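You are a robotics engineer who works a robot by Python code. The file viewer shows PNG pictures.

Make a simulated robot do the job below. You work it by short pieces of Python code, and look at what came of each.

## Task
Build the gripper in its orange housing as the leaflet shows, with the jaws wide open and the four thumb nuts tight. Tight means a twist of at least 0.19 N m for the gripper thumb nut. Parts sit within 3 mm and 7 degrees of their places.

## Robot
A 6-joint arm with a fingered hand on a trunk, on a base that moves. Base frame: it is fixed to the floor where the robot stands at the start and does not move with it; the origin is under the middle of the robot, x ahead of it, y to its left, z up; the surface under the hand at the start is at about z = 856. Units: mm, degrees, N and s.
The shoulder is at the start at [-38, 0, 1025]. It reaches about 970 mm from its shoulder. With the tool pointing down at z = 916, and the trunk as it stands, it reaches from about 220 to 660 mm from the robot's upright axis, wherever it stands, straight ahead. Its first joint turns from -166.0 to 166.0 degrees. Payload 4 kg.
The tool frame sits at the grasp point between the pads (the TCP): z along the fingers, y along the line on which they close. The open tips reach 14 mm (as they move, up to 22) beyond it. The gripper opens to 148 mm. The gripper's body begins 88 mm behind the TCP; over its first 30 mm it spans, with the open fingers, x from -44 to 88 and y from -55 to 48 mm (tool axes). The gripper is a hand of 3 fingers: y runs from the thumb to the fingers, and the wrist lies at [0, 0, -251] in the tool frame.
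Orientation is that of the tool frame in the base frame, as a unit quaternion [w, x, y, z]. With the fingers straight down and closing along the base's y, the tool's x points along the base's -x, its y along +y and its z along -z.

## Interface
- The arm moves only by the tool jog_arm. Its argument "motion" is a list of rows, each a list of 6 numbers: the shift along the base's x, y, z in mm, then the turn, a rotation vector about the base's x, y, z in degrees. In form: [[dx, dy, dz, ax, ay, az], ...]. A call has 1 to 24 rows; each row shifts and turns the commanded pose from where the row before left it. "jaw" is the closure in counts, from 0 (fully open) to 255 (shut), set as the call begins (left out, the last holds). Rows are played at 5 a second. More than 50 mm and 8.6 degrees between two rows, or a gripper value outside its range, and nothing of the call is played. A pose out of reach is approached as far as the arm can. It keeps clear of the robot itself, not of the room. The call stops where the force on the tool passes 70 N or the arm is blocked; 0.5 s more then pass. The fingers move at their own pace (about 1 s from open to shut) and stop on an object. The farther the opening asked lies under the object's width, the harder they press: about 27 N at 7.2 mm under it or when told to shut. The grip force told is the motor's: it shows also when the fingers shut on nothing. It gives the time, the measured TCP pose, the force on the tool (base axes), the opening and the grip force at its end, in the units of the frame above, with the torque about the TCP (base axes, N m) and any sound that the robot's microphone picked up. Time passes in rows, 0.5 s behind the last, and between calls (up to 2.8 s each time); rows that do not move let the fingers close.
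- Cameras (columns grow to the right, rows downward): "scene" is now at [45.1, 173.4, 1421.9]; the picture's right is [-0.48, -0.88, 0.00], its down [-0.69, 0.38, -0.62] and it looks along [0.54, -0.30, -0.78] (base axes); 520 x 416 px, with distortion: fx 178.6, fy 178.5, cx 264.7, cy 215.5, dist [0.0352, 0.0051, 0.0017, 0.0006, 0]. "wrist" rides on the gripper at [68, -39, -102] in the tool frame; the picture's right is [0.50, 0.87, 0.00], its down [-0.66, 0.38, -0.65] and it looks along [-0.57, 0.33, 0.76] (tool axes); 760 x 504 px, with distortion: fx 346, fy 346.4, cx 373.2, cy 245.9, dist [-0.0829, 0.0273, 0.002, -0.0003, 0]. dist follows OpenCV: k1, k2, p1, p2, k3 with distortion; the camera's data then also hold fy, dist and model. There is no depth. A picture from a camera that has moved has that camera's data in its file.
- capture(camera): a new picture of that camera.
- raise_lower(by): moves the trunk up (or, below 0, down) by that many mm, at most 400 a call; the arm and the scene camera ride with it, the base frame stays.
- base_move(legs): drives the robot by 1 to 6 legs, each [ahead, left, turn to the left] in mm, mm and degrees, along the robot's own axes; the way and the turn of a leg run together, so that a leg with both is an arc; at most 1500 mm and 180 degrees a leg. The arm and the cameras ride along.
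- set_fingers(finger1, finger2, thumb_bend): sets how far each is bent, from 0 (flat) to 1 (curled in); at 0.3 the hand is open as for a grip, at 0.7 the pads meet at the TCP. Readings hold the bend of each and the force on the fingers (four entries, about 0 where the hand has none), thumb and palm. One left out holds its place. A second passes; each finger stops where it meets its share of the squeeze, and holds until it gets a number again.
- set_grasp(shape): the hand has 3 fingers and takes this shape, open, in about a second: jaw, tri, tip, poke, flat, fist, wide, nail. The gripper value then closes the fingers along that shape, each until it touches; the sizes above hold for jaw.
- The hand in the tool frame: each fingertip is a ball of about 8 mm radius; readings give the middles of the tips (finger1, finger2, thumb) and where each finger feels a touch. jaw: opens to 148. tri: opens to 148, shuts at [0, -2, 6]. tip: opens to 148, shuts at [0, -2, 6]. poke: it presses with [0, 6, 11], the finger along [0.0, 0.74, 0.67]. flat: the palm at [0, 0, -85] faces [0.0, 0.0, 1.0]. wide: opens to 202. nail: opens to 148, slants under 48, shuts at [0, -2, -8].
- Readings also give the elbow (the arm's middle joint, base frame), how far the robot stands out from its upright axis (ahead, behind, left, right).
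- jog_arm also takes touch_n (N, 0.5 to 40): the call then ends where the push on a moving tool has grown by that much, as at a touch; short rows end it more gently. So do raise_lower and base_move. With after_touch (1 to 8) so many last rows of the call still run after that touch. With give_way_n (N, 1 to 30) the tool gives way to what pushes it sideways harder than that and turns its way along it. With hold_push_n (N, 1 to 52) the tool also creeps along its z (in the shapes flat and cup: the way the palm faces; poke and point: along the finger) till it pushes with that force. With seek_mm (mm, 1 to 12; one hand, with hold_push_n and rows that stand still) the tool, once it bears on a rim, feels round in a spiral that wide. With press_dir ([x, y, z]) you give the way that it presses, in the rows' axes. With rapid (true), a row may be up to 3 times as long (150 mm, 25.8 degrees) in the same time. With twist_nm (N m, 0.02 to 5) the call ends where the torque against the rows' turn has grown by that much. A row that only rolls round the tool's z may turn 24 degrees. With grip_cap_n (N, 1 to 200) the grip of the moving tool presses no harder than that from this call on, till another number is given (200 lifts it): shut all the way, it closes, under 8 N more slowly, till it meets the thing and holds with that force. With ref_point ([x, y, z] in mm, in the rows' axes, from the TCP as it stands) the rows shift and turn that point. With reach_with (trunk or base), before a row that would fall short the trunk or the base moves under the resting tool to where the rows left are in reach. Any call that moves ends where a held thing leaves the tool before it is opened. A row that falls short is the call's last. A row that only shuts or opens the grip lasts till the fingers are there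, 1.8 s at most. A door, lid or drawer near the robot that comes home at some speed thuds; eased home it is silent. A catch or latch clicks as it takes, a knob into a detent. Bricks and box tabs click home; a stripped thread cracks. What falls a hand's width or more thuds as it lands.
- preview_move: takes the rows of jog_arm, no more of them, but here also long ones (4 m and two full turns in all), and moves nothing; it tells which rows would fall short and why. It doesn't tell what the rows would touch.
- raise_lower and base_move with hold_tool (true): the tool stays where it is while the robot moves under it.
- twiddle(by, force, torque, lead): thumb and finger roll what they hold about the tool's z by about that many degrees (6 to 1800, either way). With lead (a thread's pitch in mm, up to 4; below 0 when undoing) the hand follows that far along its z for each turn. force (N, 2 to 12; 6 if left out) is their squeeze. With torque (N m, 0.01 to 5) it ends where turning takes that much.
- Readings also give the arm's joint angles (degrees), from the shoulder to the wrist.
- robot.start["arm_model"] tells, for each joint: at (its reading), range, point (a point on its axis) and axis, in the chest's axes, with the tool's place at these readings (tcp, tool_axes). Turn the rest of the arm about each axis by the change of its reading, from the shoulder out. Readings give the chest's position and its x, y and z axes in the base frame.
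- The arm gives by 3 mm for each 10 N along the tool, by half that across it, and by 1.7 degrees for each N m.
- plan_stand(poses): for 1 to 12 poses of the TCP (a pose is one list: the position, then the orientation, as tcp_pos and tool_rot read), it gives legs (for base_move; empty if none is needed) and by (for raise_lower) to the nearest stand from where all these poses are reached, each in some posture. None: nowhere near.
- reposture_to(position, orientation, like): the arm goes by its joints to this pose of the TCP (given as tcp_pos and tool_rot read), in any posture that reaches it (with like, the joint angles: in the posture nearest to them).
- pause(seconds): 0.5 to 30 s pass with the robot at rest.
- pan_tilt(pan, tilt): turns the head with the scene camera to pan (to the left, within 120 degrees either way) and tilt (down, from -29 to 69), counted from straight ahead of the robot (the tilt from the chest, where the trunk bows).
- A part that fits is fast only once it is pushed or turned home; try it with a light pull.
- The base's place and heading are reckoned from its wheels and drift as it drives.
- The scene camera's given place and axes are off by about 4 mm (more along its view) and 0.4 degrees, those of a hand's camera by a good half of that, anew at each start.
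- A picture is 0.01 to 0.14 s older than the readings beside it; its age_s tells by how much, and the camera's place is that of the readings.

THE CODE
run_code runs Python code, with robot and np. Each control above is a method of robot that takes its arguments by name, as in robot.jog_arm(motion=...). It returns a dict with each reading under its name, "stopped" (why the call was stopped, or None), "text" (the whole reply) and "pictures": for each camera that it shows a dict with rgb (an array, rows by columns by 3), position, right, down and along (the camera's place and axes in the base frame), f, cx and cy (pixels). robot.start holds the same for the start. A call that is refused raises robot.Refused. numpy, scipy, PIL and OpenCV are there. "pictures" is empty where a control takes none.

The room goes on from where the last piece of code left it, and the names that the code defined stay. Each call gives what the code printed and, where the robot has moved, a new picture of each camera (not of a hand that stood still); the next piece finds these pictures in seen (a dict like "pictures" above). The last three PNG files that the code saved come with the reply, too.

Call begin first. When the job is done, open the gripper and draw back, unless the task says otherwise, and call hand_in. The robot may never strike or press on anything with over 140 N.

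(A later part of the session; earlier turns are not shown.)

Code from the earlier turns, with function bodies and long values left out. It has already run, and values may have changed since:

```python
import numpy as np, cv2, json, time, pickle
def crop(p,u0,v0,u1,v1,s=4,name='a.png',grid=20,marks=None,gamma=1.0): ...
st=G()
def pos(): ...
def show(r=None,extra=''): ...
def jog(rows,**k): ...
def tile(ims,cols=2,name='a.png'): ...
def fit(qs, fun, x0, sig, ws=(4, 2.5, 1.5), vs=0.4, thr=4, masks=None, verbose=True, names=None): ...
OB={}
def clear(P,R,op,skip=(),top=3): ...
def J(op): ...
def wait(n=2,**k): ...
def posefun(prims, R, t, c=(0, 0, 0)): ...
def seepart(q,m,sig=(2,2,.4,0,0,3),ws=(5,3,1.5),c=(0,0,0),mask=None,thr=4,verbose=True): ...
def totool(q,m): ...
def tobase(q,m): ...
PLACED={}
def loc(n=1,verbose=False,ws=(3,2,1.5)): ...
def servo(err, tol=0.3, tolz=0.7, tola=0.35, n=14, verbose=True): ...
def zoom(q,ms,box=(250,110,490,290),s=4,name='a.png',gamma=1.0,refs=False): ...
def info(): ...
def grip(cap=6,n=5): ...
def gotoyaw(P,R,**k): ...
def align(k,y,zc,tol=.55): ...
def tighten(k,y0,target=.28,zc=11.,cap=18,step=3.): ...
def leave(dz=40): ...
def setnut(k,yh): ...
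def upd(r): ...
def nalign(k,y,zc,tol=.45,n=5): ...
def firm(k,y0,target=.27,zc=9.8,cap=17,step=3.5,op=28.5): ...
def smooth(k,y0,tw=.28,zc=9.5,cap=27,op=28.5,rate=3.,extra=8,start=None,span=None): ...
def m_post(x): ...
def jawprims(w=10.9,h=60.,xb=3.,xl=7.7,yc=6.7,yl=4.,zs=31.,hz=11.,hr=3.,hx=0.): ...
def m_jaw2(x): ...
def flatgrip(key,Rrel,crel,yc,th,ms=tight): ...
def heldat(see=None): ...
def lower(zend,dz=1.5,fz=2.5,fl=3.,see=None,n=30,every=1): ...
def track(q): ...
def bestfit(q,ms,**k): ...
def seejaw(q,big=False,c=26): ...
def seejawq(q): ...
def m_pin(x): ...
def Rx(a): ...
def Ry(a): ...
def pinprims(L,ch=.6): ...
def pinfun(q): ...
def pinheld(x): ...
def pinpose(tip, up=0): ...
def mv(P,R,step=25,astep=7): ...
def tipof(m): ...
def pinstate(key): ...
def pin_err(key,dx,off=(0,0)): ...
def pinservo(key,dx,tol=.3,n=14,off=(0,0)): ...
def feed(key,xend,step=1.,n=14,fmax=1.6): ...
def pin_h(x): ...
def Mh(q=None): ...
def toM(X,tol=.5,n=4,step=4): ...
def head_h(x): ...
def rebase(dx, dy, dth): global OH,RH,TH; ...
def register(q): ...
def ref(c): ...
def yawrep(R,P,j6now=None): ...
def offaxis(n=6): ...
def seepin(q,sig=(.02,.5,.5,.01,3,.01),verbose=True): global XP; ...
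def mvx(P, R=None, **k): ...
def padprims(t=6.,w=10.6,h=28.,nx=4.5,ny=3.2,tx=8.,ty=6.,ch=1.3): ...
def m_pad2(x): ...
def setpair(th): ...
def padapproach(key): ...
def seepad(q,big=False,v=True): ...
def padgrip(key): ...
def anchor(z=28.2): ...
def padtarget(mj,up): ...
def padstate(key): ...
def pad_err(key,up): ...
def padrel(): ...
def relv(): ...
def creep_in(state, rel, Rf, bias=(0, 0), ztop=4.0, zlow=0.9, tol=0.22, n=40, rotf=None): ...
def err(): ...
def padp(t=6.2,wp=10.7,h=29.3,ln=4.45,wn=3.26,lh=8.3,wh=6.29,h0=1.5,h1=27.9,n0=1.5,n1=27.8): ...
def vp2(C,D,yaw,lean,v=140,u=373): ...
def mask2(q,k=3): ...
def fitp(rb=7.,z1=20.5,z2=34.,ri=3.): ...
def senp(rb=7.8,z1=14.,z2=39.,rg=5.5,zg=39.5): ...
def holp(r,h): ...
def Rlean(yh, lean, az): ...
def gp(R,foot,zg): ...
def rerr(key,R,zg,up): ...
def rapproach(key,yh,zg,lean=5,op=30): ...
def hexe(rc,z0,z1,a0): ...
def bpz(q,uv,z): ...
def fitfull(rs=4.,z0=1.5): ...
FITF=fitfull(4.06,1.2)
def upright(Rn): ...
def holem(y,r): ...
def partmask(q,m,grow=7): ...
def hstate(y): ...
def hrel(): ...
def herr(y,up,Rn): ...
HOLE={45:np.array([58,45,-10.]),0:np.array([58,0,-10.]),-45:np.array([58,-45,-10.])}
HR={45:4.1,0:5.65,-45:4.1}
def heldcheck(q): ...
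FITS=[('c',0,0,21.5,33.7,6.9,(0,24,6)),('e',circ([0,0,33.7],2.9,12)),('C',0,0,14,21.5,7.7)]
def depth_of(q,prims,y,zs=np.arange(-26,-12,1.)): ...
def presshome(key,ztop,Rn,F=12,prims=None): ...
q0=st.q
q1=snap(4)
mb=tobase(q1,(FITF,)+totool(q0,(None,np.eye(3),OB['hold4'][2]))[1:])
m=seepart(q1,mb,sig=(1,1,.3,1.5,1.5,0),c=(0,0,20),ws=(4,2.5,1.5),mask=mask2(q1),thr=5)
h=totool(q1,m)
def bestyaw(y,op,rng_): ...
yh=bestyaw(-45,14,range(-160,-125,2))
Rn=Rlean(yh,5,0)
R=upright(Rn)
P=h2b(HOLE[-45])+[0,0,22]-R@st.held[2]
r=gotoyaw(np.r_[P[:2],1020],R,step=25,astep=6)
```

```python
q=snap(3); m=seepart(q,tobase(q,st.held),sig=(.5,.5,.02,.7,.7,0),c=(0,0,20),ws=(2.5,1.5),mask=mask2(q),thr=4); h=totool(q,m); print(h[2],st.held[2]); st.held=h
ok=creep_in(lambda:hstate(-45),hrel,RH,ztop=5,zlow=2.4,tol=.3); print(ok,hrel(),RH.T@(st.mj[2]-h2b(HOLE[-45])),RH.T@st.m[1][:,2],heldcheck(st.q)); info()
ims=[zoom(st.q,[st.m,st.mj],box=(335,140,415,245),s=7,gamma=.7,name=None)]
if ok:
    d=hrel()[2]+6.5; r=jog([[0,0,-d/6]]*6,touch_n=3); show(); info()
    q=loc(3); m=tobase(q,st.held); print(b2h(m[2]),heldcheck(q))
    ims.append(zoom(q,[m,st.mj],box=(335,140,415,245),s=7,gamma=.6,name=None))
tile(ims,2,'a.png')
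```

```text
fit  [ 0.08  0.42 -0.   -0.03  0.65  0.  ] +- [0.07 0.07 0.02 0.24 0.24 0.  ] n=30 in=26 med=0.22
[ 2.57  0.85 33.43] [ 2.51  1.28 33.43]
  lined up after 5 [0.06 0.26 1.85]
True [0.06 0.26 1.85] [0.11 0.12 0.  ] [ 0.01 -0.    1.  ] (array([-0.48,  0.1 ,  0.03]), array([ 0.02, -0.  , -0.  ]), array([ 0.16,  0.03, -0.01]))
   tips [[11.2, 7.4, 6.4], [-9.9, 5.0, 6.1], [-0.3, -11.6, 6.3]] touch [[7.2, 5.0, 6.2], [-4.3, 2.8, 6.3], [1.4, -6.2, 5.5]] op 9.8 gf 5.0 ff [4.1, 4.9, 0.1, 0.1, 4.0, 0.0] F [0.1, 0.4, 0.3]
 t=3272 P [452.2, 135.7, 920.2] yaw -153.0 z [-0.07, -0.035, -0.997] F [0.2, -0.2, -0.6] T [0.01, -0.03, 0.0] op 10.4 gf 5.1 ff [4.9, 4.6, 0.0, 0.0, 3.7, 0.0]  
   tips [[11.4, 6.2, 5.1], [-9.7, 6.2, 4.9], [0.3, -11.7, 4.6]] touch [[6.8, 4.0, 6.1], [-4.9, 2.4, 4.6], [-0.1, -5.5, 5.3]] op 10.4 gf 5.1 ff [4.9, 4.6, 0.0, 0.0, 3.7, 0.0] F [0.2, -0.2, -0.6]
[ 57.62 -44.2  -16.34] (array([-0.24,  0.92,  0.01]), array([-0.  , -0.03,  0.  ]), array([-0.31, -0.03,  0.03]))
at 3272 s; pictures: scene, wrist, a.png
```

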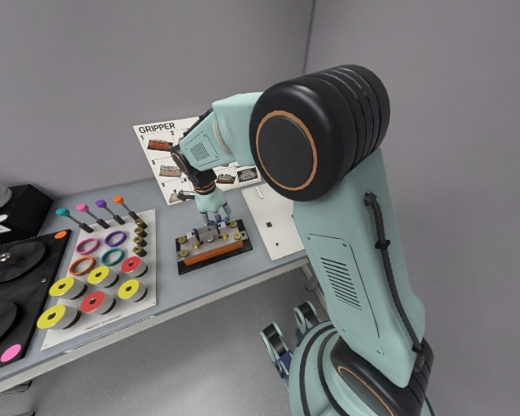

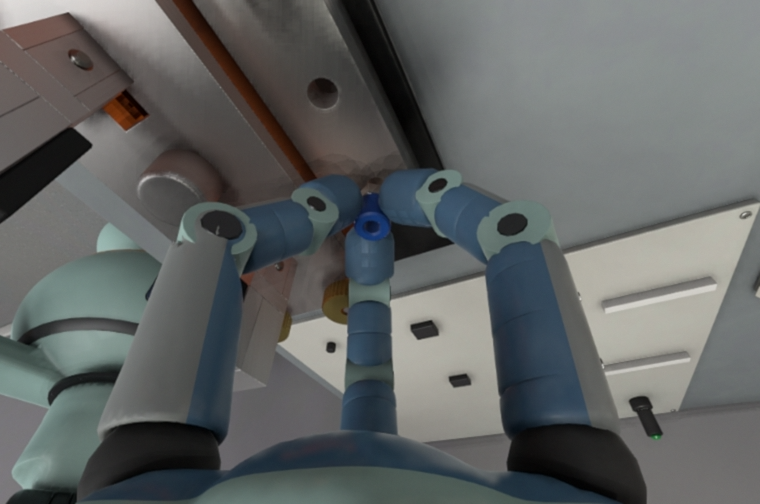

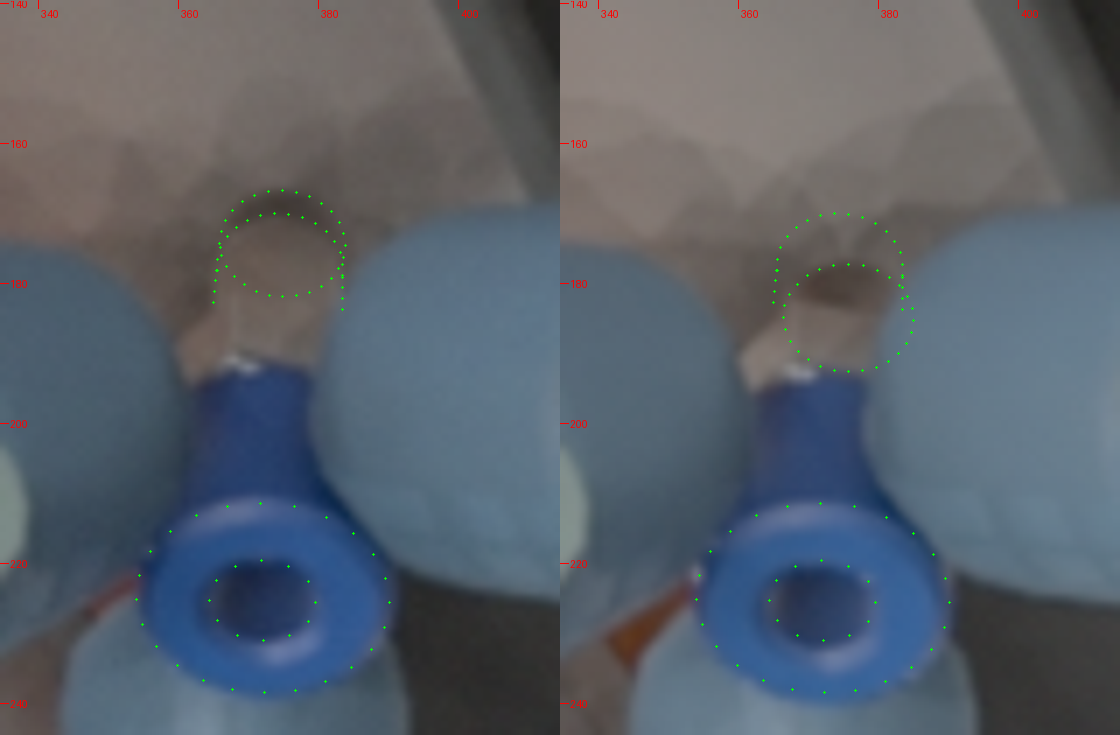

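```python
wait(4,jaw=J(21)); show(); st.held=None
q=loc(3); m=depth_of(q,FITS,-45); print(b2h(m[2])); I0=zoom(q,[m],box=(320,130,430,260),s=6,gamma=.6,name=None)
PLACED['fitR']=m; OB['fitR']=m
if b2h(m[2])[2]<-21:
    presshome('fitR',33.7,Rlean(yh,3,0))
    q=loc(3); m=depth_of(q,FITS,-45); print(b2h(m[2])); PLACED['fitR']=m; OB['fitR']=m
tile([I0,zoom(q,[m],box=(320,100,430,230),s=6,gamma=.6,name=None)],2,'a.png')
```

```text
t=3274 P [452.2, 135.8, 920.4] yaw -153.0 z [-0.07, -0.035, -0.997] F [0.0, -0.8, 0.7] T [-0.01, -0.03, 0.03] op 21.4 gf 0.1 ff [0.0, 0.0, 0.0, 0.1, 0.0, 0.0]  
  fit  [0.12 0.03 0.08 0.   0.   0.  ] +- [0.12 0.15 0.23 0.   0.   0.  ] n=43 in=33 med=0.23
[ 58.12 -44.95 -23.92]
   tips [[5.1, 4.2, 6.6], [-4.7, 4.0, 5.7], [-0.4, -5.3, 5.4]] touch None op 0.0 gf 19.9 ff [0.0, 0.1, 0.1, 0.1, 0.0, 0.0] F [0.1, -0.24, 0.0]
  servo [1.38, 0.5] left [ 0.37  0.34 -0.19  0.21  0.1   0.04]
   NEW heard snap t 3280.6
   NEW stopped in row 5 the force on the tool changed by as much as was asked; the commanded pose now lies on the row's line, as far along as the tool got t 3280.6
 t=3281 P [453.4, 135.6, 928.6] yaw -153.0 z [-0.05, 0.004, -0.999] F [-0.5, -1.3, 0.7] T [-0.01, 0.03, -0.02] op 0.0 gf 20.2 ff [0.0, 0.1, 0.0, 0.1, 0.0, 0.0] STOP:stopped in row 5: the force on the tool changed by as much as was asked; the commanded pose now lies on the row's line, as far along as the tool got SOUND:['snap']
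  (N, z) [(np.float64(0.5), np.float64(25.2)), (np.float64(2.5), np.float64(25.1)), (np.float64(5.1), np.float64(25.1)), (np.float64(7.9), np.float64(25.0)), (np.float64(9.7), np.float64(24.9)), (np.float64(9.5), np.float64(24.9)), (np.float64(11.8), np.float64(24.8)), (np.float64(15.0), np.float64(24.7))] [-1.47 -1.96 14.96]
   tips [[4.8, 2.8, 5.4], [-5.6, 3.3, 6.1], [-0.4, -5.3, 5.4]] touch None op 0.0 gf 20.7 ff [0.0, 0.1, 0.0, 0.0, 0.1, 0.0] F [-1.71, -1.78, 14.94]
  fit  [ 0.09 -0.   -0.41  0.    0.    0.  ] +- [0.12 0.15 0.3  0.   0.   0.  ] n=48 in=40 med=0.16
[ 58.09 -44.99 -23.41]
at 3290 s; pictures: scene, wrist, a.png
```

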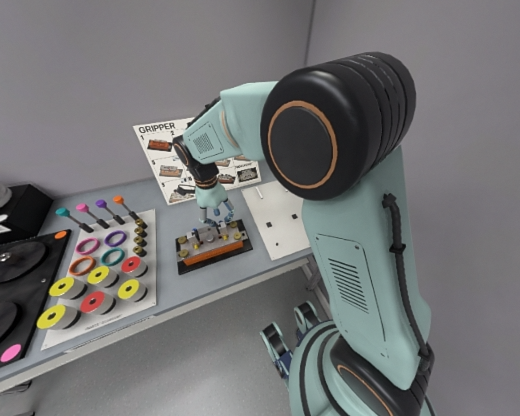

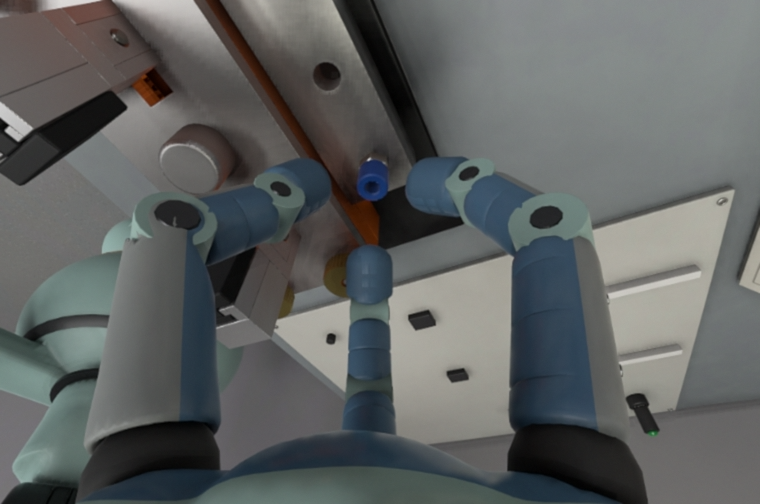

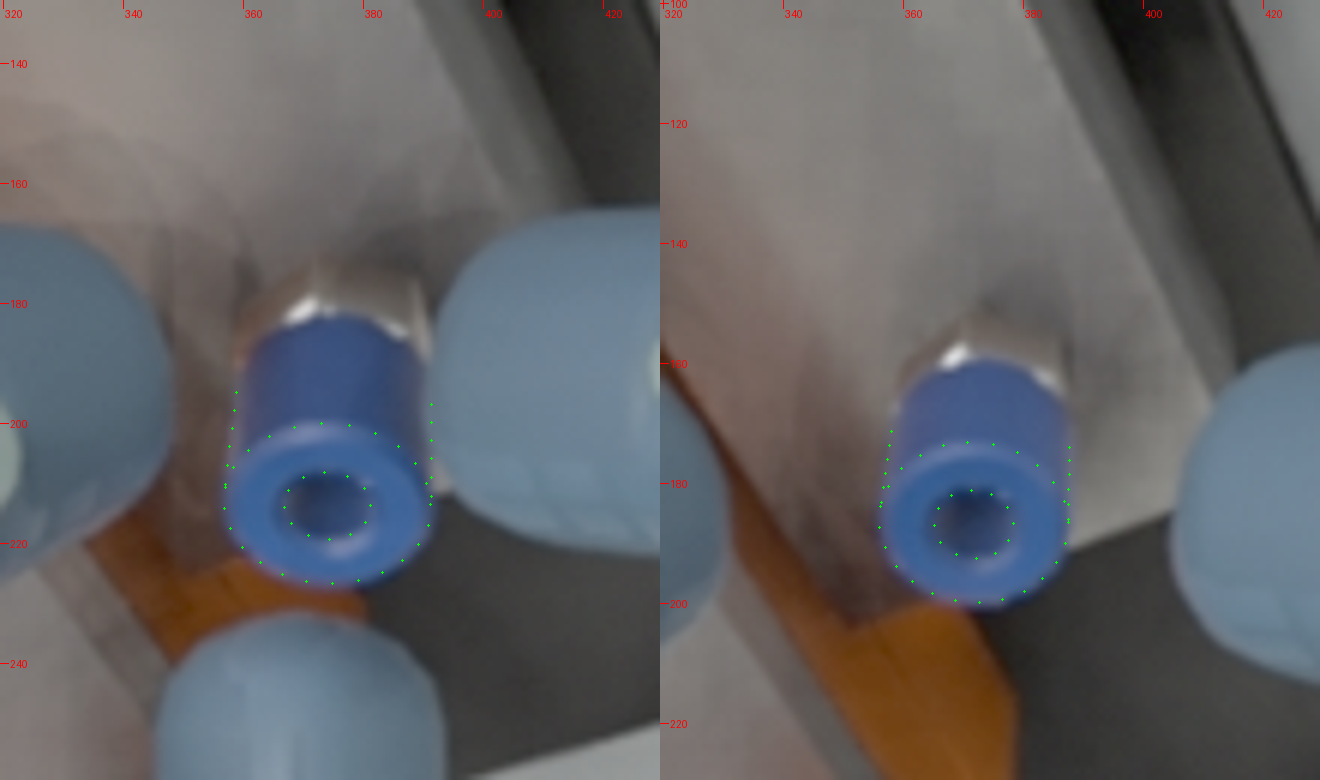

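```python
mv([pos()[0]+5,pos()[1],1020],None,step=15)
r=gotoyaw(np.array([520,-240,1020.]),Rlean(-59,4,90),step=30); assert not r['stopped']
RG=rapproach('sens',-59,30,lean=4,op=32)
```

```text
[('sheet', 20.3), ('hold4', 32.8), ('wall', 36.4)]
  off [-0.72 -0.75 -0.01]
  off [-0.61 -1.12 -0.  ]
  off [ 0.44 -0.26  0.01]
  servo [0.96, 0.84, 0.41] left [-0.27  0.31  0.15  0.16 -0.18  0.35]
   tips [[21.4, 11.8, 5.6], [-19.8, 11.4, 5.8], [-0.2, -24.8, 6.0]] touch None op 30.2 gf 0.1 ff [0.0, 0.0, 0.0, 0.0, 0.0, 0.0] F [0.3, -0.3, 1.3]
[ 2.22  1.09 35.75] [-0.01 -0.07 -1.  ]
at 3306 s; pictures: scene, wrist, a.png
```

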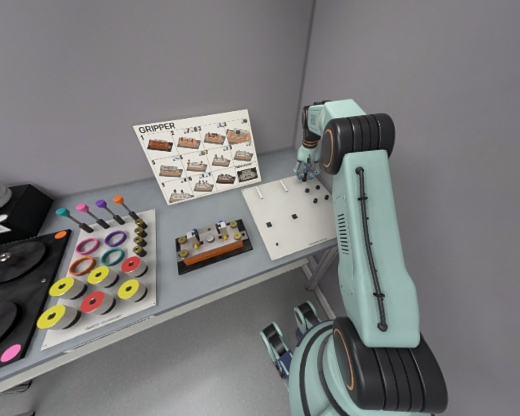

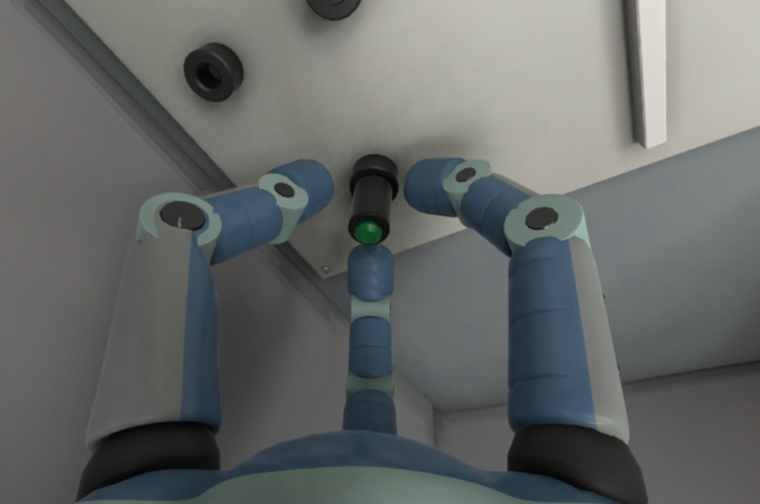

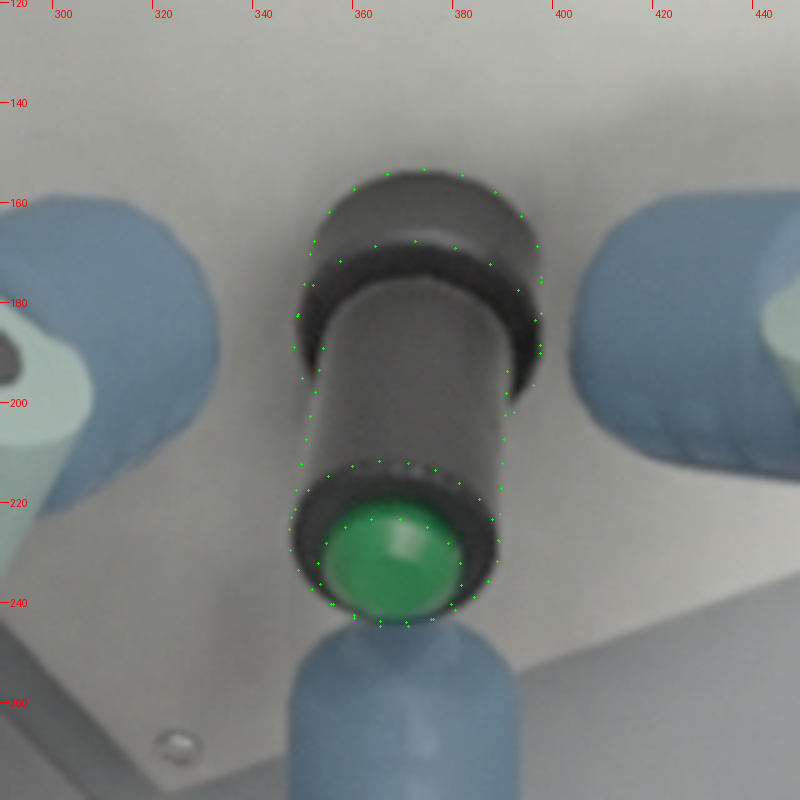

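```python
m=st.m; OB['hold5']=(holp(10.67,12.4),np.eye(3),m[2].copy()); q0=st.q
grip(5,7); OB.pop('sens'); qg=snap(3)
r=jog([[0,0,2]]*3+[[0,0,3.6]]*4,touch_n=6); show(); wait(1); info()
q1=snap(4)
jog([[0,0,8]]*4); wait(1); q2=snap(4)
tile([crop(q,340,140,405,255,s=7,gamma=.55,grid=10,name=None) for q in (q0,qg,q1,q2)],4,'a.png')
```

```text
t=3309 P [540.2, -304.5, 892.7] yaw -66.6 z [-0.013, -0.071, -0.997] F [-0.9, -0.3, -1.4] T [0.01, 0.0, 0.01] op 9.7 gf 4.2 ff [3.9, 3.6, 0.0, 0.0, 3.8, 0.0]  
   tips [[12.7, 7.4, 6.3], [-11.8, 7.2, 6.8], [-0.1, -13.1, 6.0]] touch [[7.1, 3.8, 7.3], [-5.8, 4.3, 5.2], [-0.5, -6.8, 6.9]] op 9.7 gf 4.2 ff [3.9, 3.6, 0.0, 0.0, 3.8, 0.0] F [-0.27, -0.06, -0.07]
 t=3311 P [540.2, -305.0, 913.8] yaw -66.4 z [-0.013, -0.075, -0.997] F [-0.8, 0.5, -0.8] T [0.0, 0.01, 0.0] op 9.7 gf 2.9 ff [3.9, 3.6, 0.0, 0.1, 3.8, 0.0]  
   tips [[12.7, 7.4, 6.3], [-11.8, 7.2, 6.8], [-0.1, -13.1, 6.0]] touch [[6.3, 4.0, 6.3], [-5.7, 3.5, 6.0], [0.4, -7.4, 5.6]] op 9.7 gf 3.5 ff [3.9, 3.6, 0.0, 0.1, 3.8, 0.0] F [-0.01, -0.22, 0.15]
at 3313 s; pictures: scene, wrist, a.png
```

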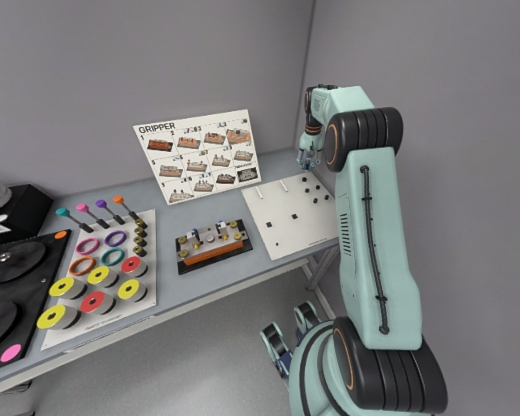

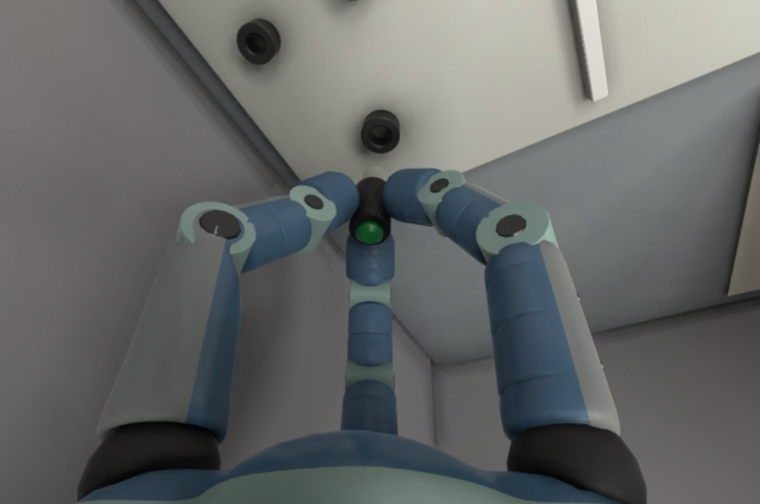

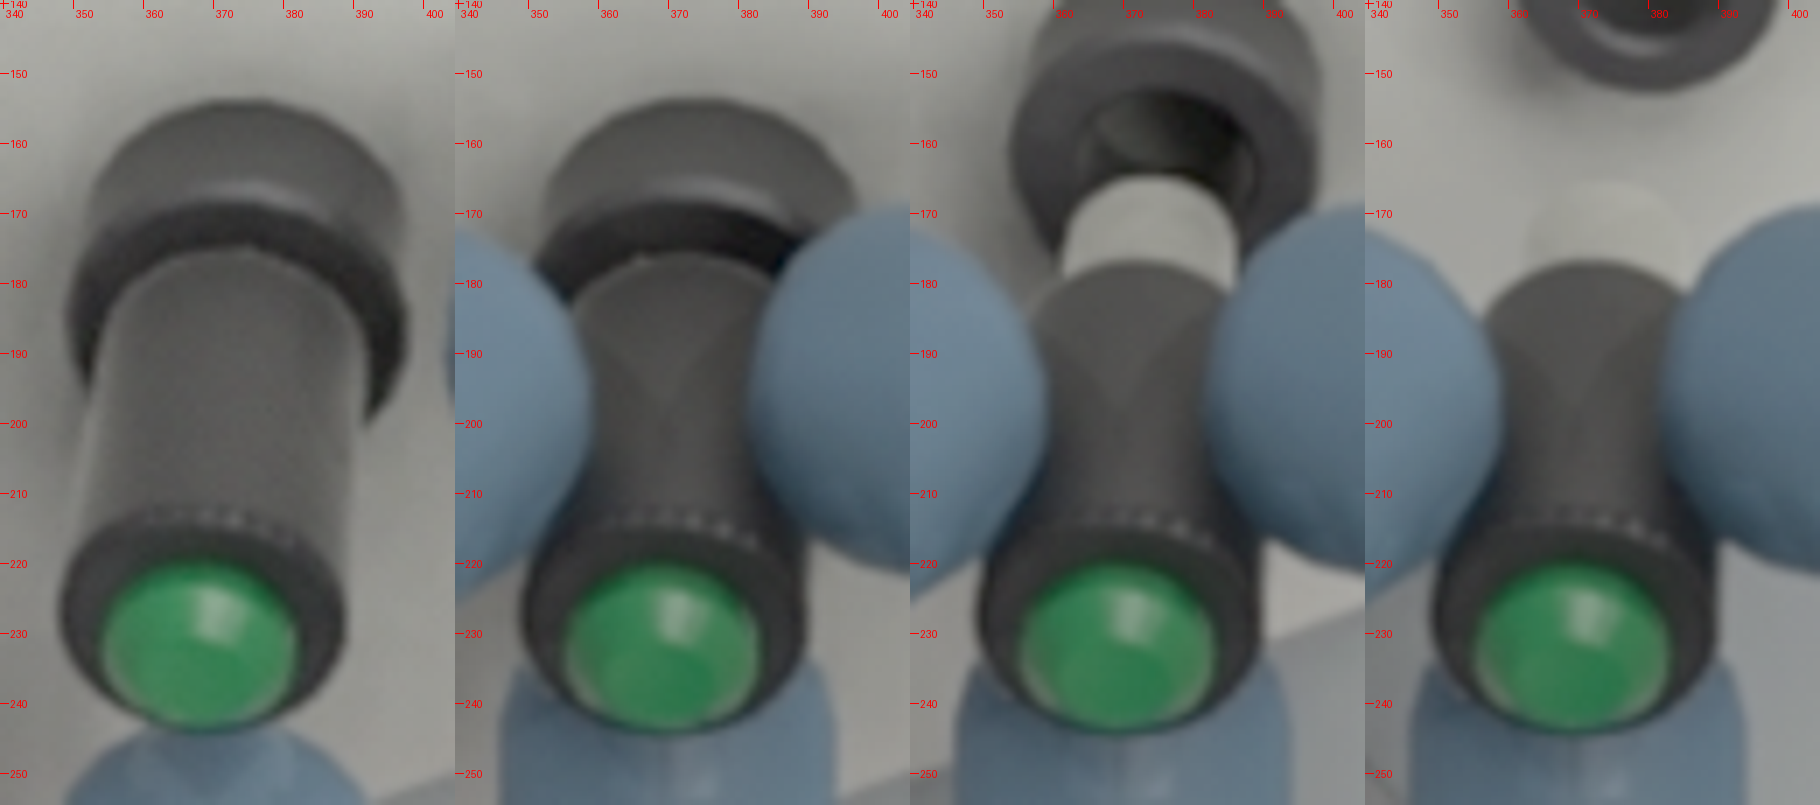

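```python
def senfull(z1=14.,rs=5.5,z0=1.2,z2=38.7): return [('c',0,0,z1,z2,7.9,(28,24,6)),('c',0,0,z0,z1,rs,(28,0,8))]
def f(x): return senfull(x[3],z2=x[2])[:1],np.eye(3),OB['hold5'][2]+[x[0],x[1],0]
x,_=fit([q0],f,[0,0,38.7,14],[.3,.3,.3,2],ws=(3,2,1.5),vs=0,masks=[mask2(q0)],thr=4); z1=x[3]; z2=x[2]; h00=totool(q0,f(x))
mb=tobase(q1,h00); pf=posefun(None,mb[1],mb[2],c=(0,0,20))
def f(x):
    _,R,t=pf(x[:6]); return senfull(z1,*x[6:8],z2=z2),R,t
x,cs=fit([q1],f,np.r_[np.zeros(6),5.5,1.2],[1,1,.2,1.5,1.5,0,.5,1],ws=(4,2.5,1.5),vs=0,masks=[mask2(q1)],thr=5); m=f(x); h=totool(q1,m); print(h[2],h[1][:,2],m[1][:,2]); st.held=h
print('grip centre in tool',h[2]+h[1][:,2]*30)
zoom(q1,[m],box=(340,150,405,255),s=8,gamma=.6,name='b.png')
yh=bestyaw(0,16,range(-165,-130,2)); Rn=Rlean(yh,5,0)
R=upright(Rn); P=h2b(HOLE[0])+[0,0,22]-R@st.held[2]; print(P,R[:,2],[clear(P+[0,0,d],R,16,top=1) for d in (0,20,40,60)])
mvx(pos()+RH[:,1]*70+[0,0,60],None,step=18)
r=gotoyaw(np.r_[P[:2],1022],R,step=25,astep=6); assert not r['stopped']
mvx(P+[0,0,20],R,step=12); mvx(P,R,step=8); wait(1); info()
servo(herr(0,14,Rn),tol=.6,tolz=1,tola=.6,n=5); print(hrel(),RH.T@(st.mj[2]-h2b(HOLE[0])),st.q['fit'],heldcheck(st.q))
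servo(herr(0,7,Rn),tol=.5,tolz=1,tola=.6,n=5); print(hrel(),RH.T@(st.mj[2]-h2b(HOLE[0])),st.q['fit'],heldcheck(st.q))
zoom(st.q,[st.m,st.mj],box=(335,135,415,250),s=8,gamma=.7); info()
```

```text
fit  [-0.15  0.14 38.69 13.72] +- [0.14 0.13 0.21 0.34] n=41 in=30 med=0.27
  fit  [ 0.69 -0.5   0.02  0.    1.7   0.    5.54  0.63] +- [0.11 0.1  0.19 0.25 0.3  0.   0.06 0.3 ] n=41 in=34 med=0.14
[ 1.91  0.9  35.75] [-0.07 -0.01 -1.  ] [0.03 0.   1.  ]
grip centre in tool [-0.28  0.52  5.84]
([('cover', 5.1), ('jawR', 8.9)], -151)
[457.8  180.16 950.5 ] [-0.07 -0.02 -1.  ] [[('jawR', 17.1)], [('padL', 23.7)], [('padL', 30.9)], [('padL', 44.3)]]
   tips [[12.1, 7.5, 5.9], [-11.8, 7.2, 6.8], [-0.1, -13.1, 6.0]] touch [[7.0, 5.2, 6.2], [-5.5, 5.5, 5.9], [1.0, -7.8, 6.1]] op 10.5 gf 4.8 ff [5.2, 4.1, 0.0, 0.0, 4.7, 0.0] F [-0.05, 0.27, -0.38]
  servo [1.27, 0.42] left [-0.42 -0.07  0.72  0.32 -0.26  0.29]
[ 0.27 -0.09 13.28] [0.28 0.22 0.  ] (104, 59, 0.34396648811521907) (array([-0.07,  0.2 ,  0.  ]), array([ 0.01, -0.  , -0.  ]), array([ 0.2 ,  0.16, -0.02]))
  servo [0.42, 0.32] left [ 0.08  0.3  -0.17 -0.11  0.03  0.3 ]
[-0.03 -0.24  7.17] [0.32 0.2  0.  ] (103, 63, 0.2885950630652713) (array([-0.15,  0.2 ,  0.01]), array([ 0.01, -0.  , -0.  ]), array([ 0.18,  0.16, -0.01]))
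   tips [[12.1, 7.5, 5.9], [-11.8, 7.2, 6.8], [-0.1, -13.1, 6.0]] touch [[6.4, 5.1, 5.7], [-6.0, 5.2, 6.3], [0.6, -6.5, 6.2]] op 10.5 gf 5.2 ff [5.1, 4.0, 0.1, 0.0, 4.8, 0.1] F [0.1, -0.3, 0.4]
at 3322 s; pictures: scene, wrist, b.png, a.png
```

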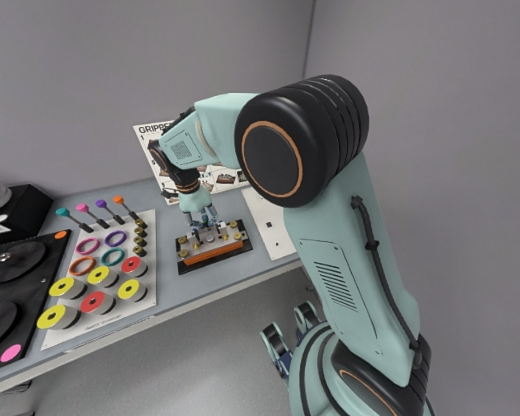

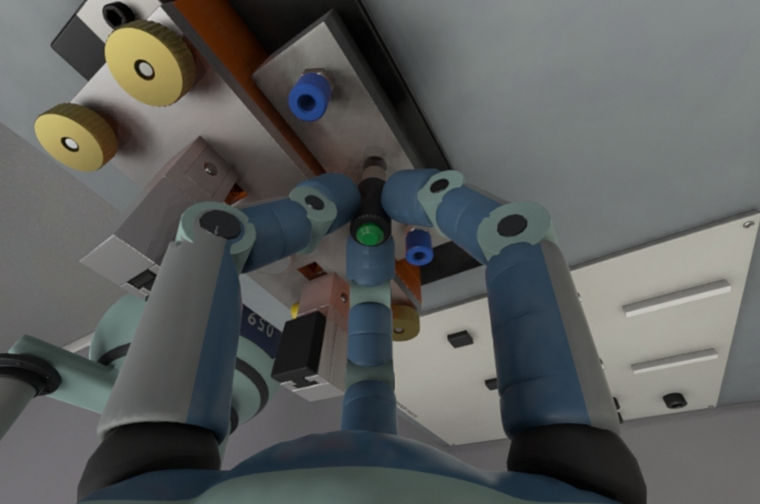

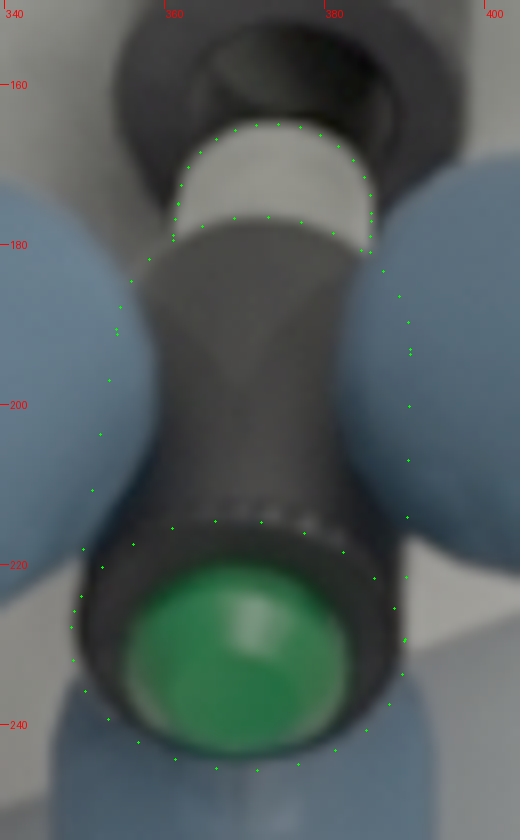

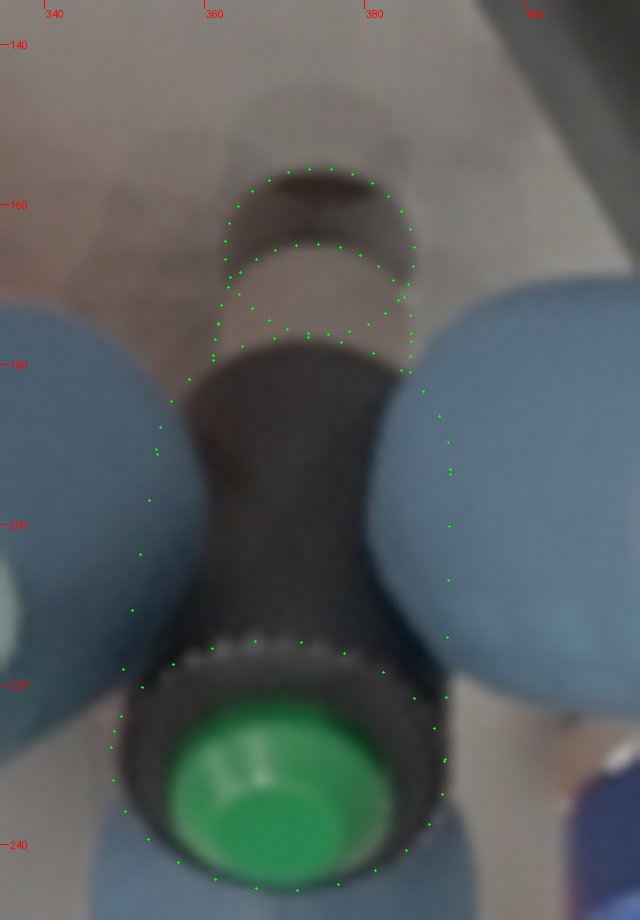

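```python
HOLE[0]=HOLE[0]+[.3,.2,0]
q=snap(3); m=seepart(q,tobase(q,st.held),sig=(.5,.5,.02,.7,.7,0),c=(0,0,20),ws=(2.5,1.5),mask=mask2(q),thr=4); h=totool(q,m); print(h[2],st.held[2]); st.held=h
ok=creep_in(lambda:hstate(0),hrel,RH,ztop=5,zlow=2.4,tol=.3); print(ok,hrel(),RH.T@(st.mj[2]-h2b(HOLE[0])),RH.T@st.m[1][:,2],heldcheck(st.q)); info()
ims=[zoom(st.q,[st.m,st.mj],box=(335,135,415,250),s=7,gamma=.7,name=None)]
if ok:
    d=hrel()[2]+7.5; r=jog([[0,0,-d/7]]*7,touch_n=3); show(); info()
    q=loc(3); m=tobase(q,st.held); print(b2h(m[2]),heldcheck(q))
    ims.append(zoom(q,[m,st.mj],box=(335,135,415,250),s=7,gamma=.6,name=None))
tile(ims,2,'a.png')
```

```text
fit  [ 0.12 -0.13 -0.   -0.28  0.52  0.  ] +- [0.05 0.05 0.02 0.16 0.16 0.  ] n=41 in=35 med=0.21
[ 1.77  1.09 35.76] [ 1.91  0.9  35.75]
Traceback (most recent call last):
  File "code246", line 3, in <module>
    ok=creep_in(lambda:hstate(0),hrel,RH,ztop=5,zlow=2.4,tol=.3); print(ok,hrel(),RH.T@(st.mj[2]-h2b(HOLE[0])),RH.T@st.m[1][:,2],heldcheck(st.q)); info()
  File "code246", line 3, in <lambda>
    ok=creep_in(lambda:hstate(0),hrel,RH,ztop=5,zlow=2.4,tol=.3); print(ok,hrel(),RH.T@(st.mj[2]-h2b(HOLE[0])),RH.T@st.m[1][:,2],heldcheck(st.q)); info()
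                       ~~~~~~^^^
ValueError: need at least one array to concatenate
at 3326 s; pictures: scene, wrist
```

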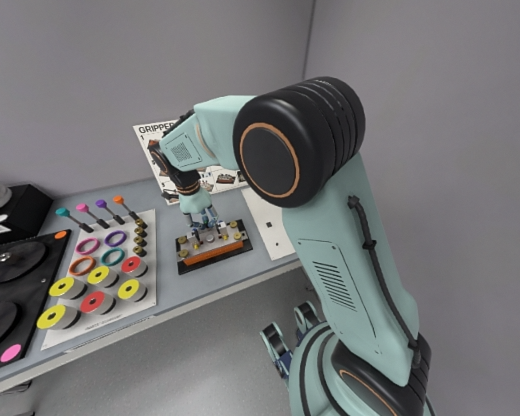

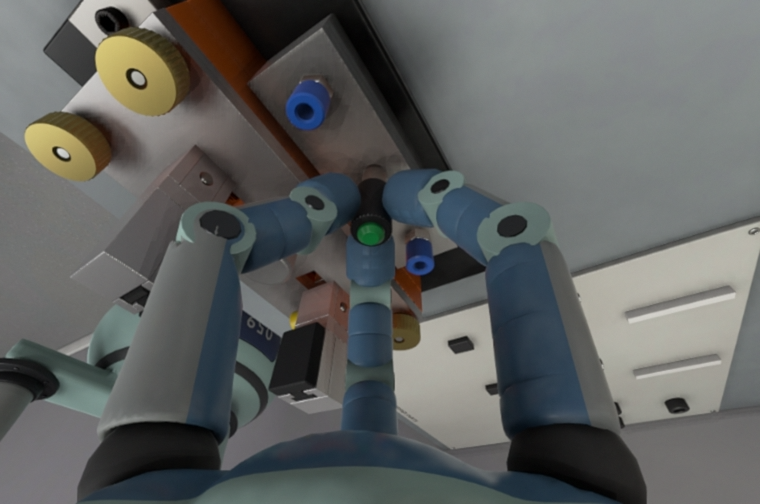

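```python
def hstate(y):
    q=loc(); st.q=q; m=tobase(q,st.held); st.m=m; st.mj=holem(y,HR[y])
    if b2h(m[2])[2]>-7:
        try: st.mj=seepart(q,st.mj,sig=(.5,.5,0,0,0,0),ws=(3,1.5),mask=mask2(q)|partmask(q,m,5),thr=4,verbose=False)
        except ValueError: pass
hstate(0); print(hrel(),st.q['fit'],heldcheck(st.q)); info()
zoom(st.q,[st.m,st.mj],box=(335,135,415,250),s=8,gamma=.6)
```

```text
[0.24 0.43 1.5 ] (106, 58, 0.31605306688944834) (array([ 0.96, -0.38, -0.06]), array([-0.01,  0.01,  0.  ]), array([ 0.61, -0.06, -0.04]))
   tips [[13.5, 8.2, 6.0], [-11.8, 7.2, 6.8], [-0.1, -13.1, 6.0]] touch [[6.9, 5.1, 5.8], [-6.1, 4.6, 6.4], [-0.1, -6.9, 6.4]] op 10.6 gf 4.0 ff [4.5, 4.2, 0.0, 0.0, 4.1, 0.0] F [-0.6, 0.9, 0.5]
at 3326 s; pictures: a.png
```

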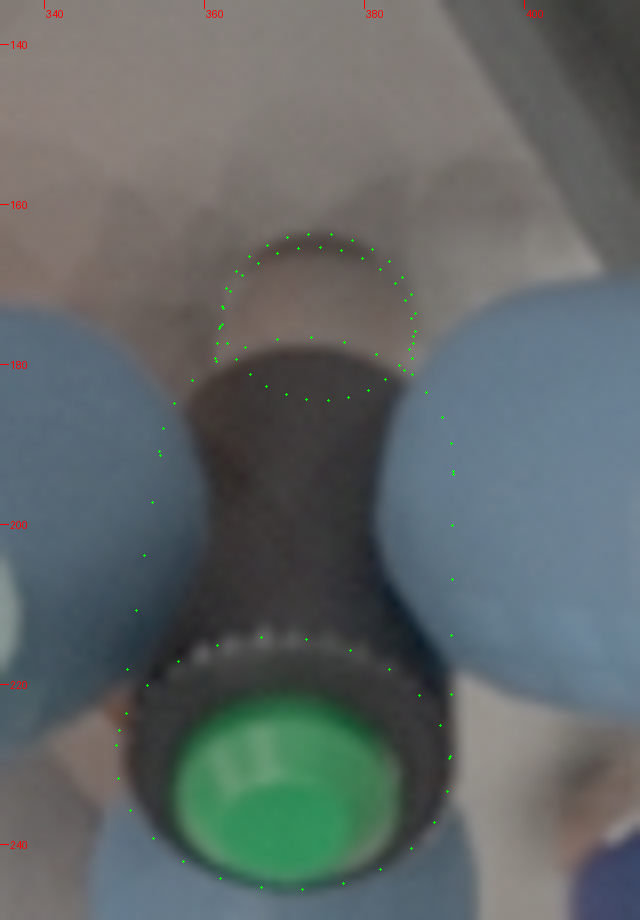

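```python
r=jog([[0,0,-1.3]]*7,touch_n=3); show(); info()
q=loc(3); m=tobase(q,st.held); print(b2h(m[2]),heldcheck(q))
zoom(q,[m,st.mj],box=(335,135,415,250),s=8,gamma=.6)
```

```text
t=3327 P [459.7, 181.7, 920.8] yaw -158.5 z [-0.071, -0.013, -0.997] F [0.0, 0.3, -0.3] T [0.02, 0.01, 0.01] op 10.5 gf 4.1 ff [4.2, 4.0, 0.0, 0.0, 3.4, 0.1]  
   tips [[12.1, 7.6, 5.8], [-11.8, 7.2, 6.8], [-0.1, -13.1, 6.0]] touch [[6.4, 5.0, 7.4], [-6.5, 5.1, 6.1], [0.5, -7.5, 6.4]] op 10.5 gf 4.1 ff [4.2, 4.0, 0.0, 0.0, 3.4, 0.1] F [0.0, 0.3, -0.3]
[ 58.67   0.43 -17.59] (array([-0.63,  0.92,  0.02]), array([ 0.02, -0.02, -0.  ]), array([ 0.18,  0.34, -0.01]))
at 3327 s; pictures: scene, wrist, a.png
```

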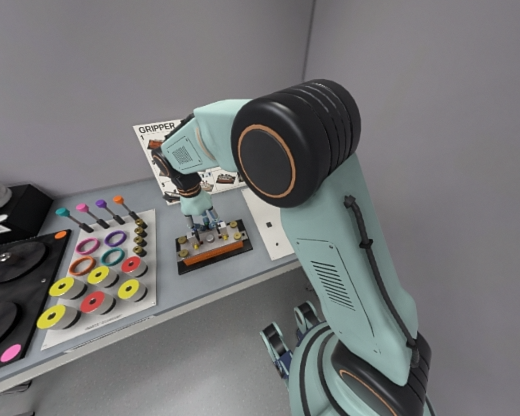

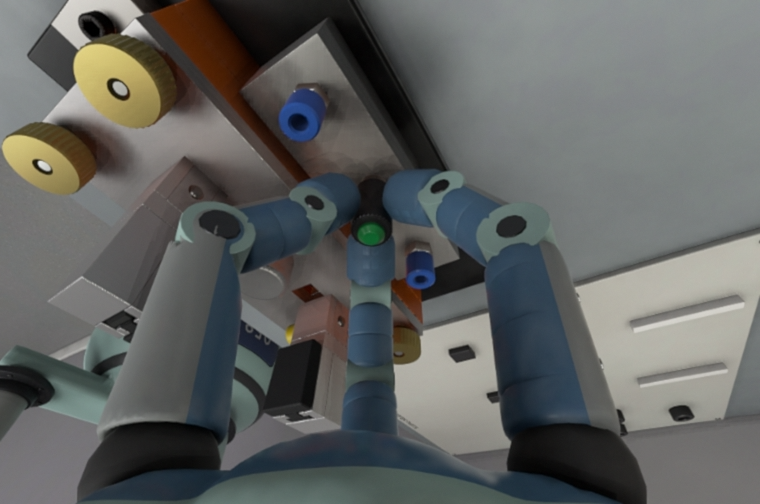

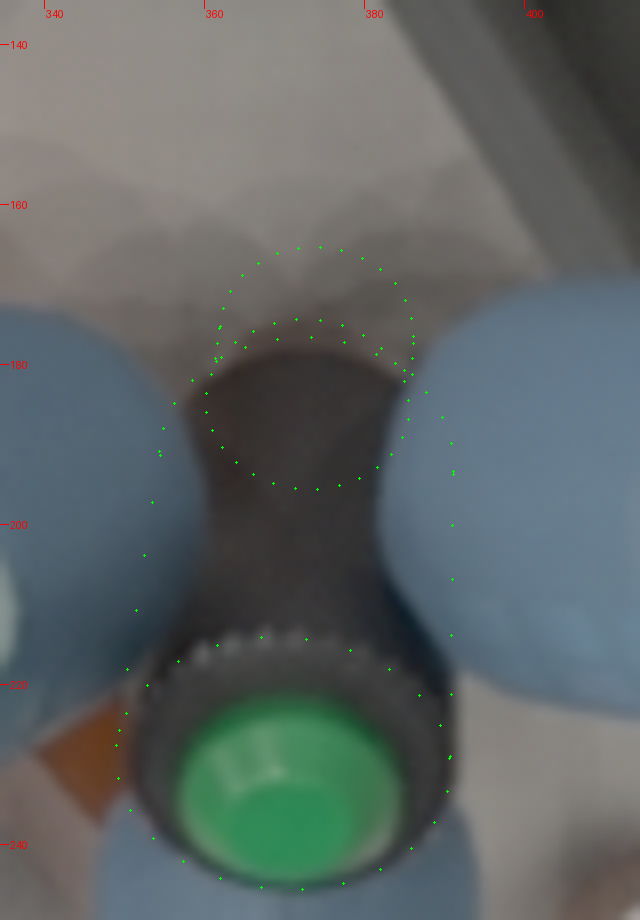

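```python
wait(4,jaw=J(24)); show(); st.held=None
SENS=[('c',0,0,13.7,38.7,7.9,(28,24,6)),('C',0,0,38,44,5.4)]
q=loc(3); m=depth_of(q,SENS,0); print(b2h(m[2])); I0=zoom(q,[m],box=(320,130,430,260),s=6,gamma=.6,name=None)
PLACED['sensM']=m; OB['sensM']=m
if b2h(m[2])[2]<-21:
    presshome('sensM',44,Rlean(yh,3,0))
    q=loc(3); m=depth_of(q,SENS,0); print(b2h(m[2])); PLACED['sensM']=m; OB['sensM']=m
tile([I0,zoom(q,[m],box=(320,100,430,230),s=6,gamma=.6,name=None)],2,'a.png')
```

```text
t=3329 P [459.7, 181.8, 920.9] yaw -158.5 z [-0.071, -0.013, -0.997] F [0.2, 0.3, 0.3] T [-0.01, 0.01, 0.04] op 22.9 gf 0.0 ff [0.1, 0.0, 0.1, 0.0, 0.1, 0.0]  
  fit  [ 0.06 -0.07  0.24  0.    0.    0.  ] +- [0.12 0.15 0.27 0.   0.   0.  ] n=36 in=27 med=0.22
[ 58.07  -0.06 -23.76]
   tips [[4.6, 2.6, 5.8], [-5.8, 3.5, 6.3], [-0.4, -6.3, 4.8]] touch None op 0.0 gf 19.8 ff [0.0, 0.0, 0.1, 0.1, 0.0, 0.0] F [0.26, -0.03, 0.07]
  servo [1.81, 1.27, 0.25, 0.18] left [ 0.04  0.18 -0.03  0.04  0.01 -0.24]
   NEW heard snap t 3337.3
   NEW stopped in row 6 the force on the tool changed by as much as was asked; the commanded pose now lies on the row's line, as far along as the tool got t 3337.3
 t=3337 P [459.9, 181.1, 935.9] yaw -157.9 z [-0.05, 0.005, -0.999] F [0.4, 0.0, 0.3] T [-0.03, 0.02, -0.01] op 0.0 gf 6.7 ff [0.0, 0.1, 0.0, 0.1, 0.1, 0.1] STOP:stopped in row 6: the force on the tool changed by as much as was asked; the commanded pose now lies on the row's line, as far along as the tool got SOUND:['snap']
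  (N, z) [(np.float64(0.3), np.float64(32.5)), (np.float64(1.1), np.float64(31.7)), (np.float64(2.2), np.float64(31.5)), (np.float64(2.3), np.float64(31.4)), (np.float64(4.9), np.float64(31.6)), (np.float64(7.2), np.float64(31.3)), (np.float64(6.9), np.float64(31.3)), (np.float64(8.8), np.float64(31.2)), (np.float64(10.8), np.float64(30.8)), (np.float64(11.3), np.float64(30.4)), (np.float64(14.0), np.float64(30.3))] [ 1.07 -1.17 13.97]
   tips [[5.2, 2.7, 6.3], [-5.7, 3.6, 5.6], [0.3, -5.7, 6.1]] touch [[2.2, 0.9, 11.8], [-2.8, 0.5, 10.1], None] op 0.0 gf 5.2 ff [11.0, 12.6, 0.0, 0.0, 0.0, 0.0] F [1.06, -1.08, 13.94]
  fit  [ 0.01 -0.26  0.31  0.    0.    0.  ] +- [0.12 0.14 0.35 0.   0.   0.  ] n=38 in=34 med=0.17
[ 58.04  -0.26 -23.69]
at 3351 s; pictures: scene, wrist, a.png
```

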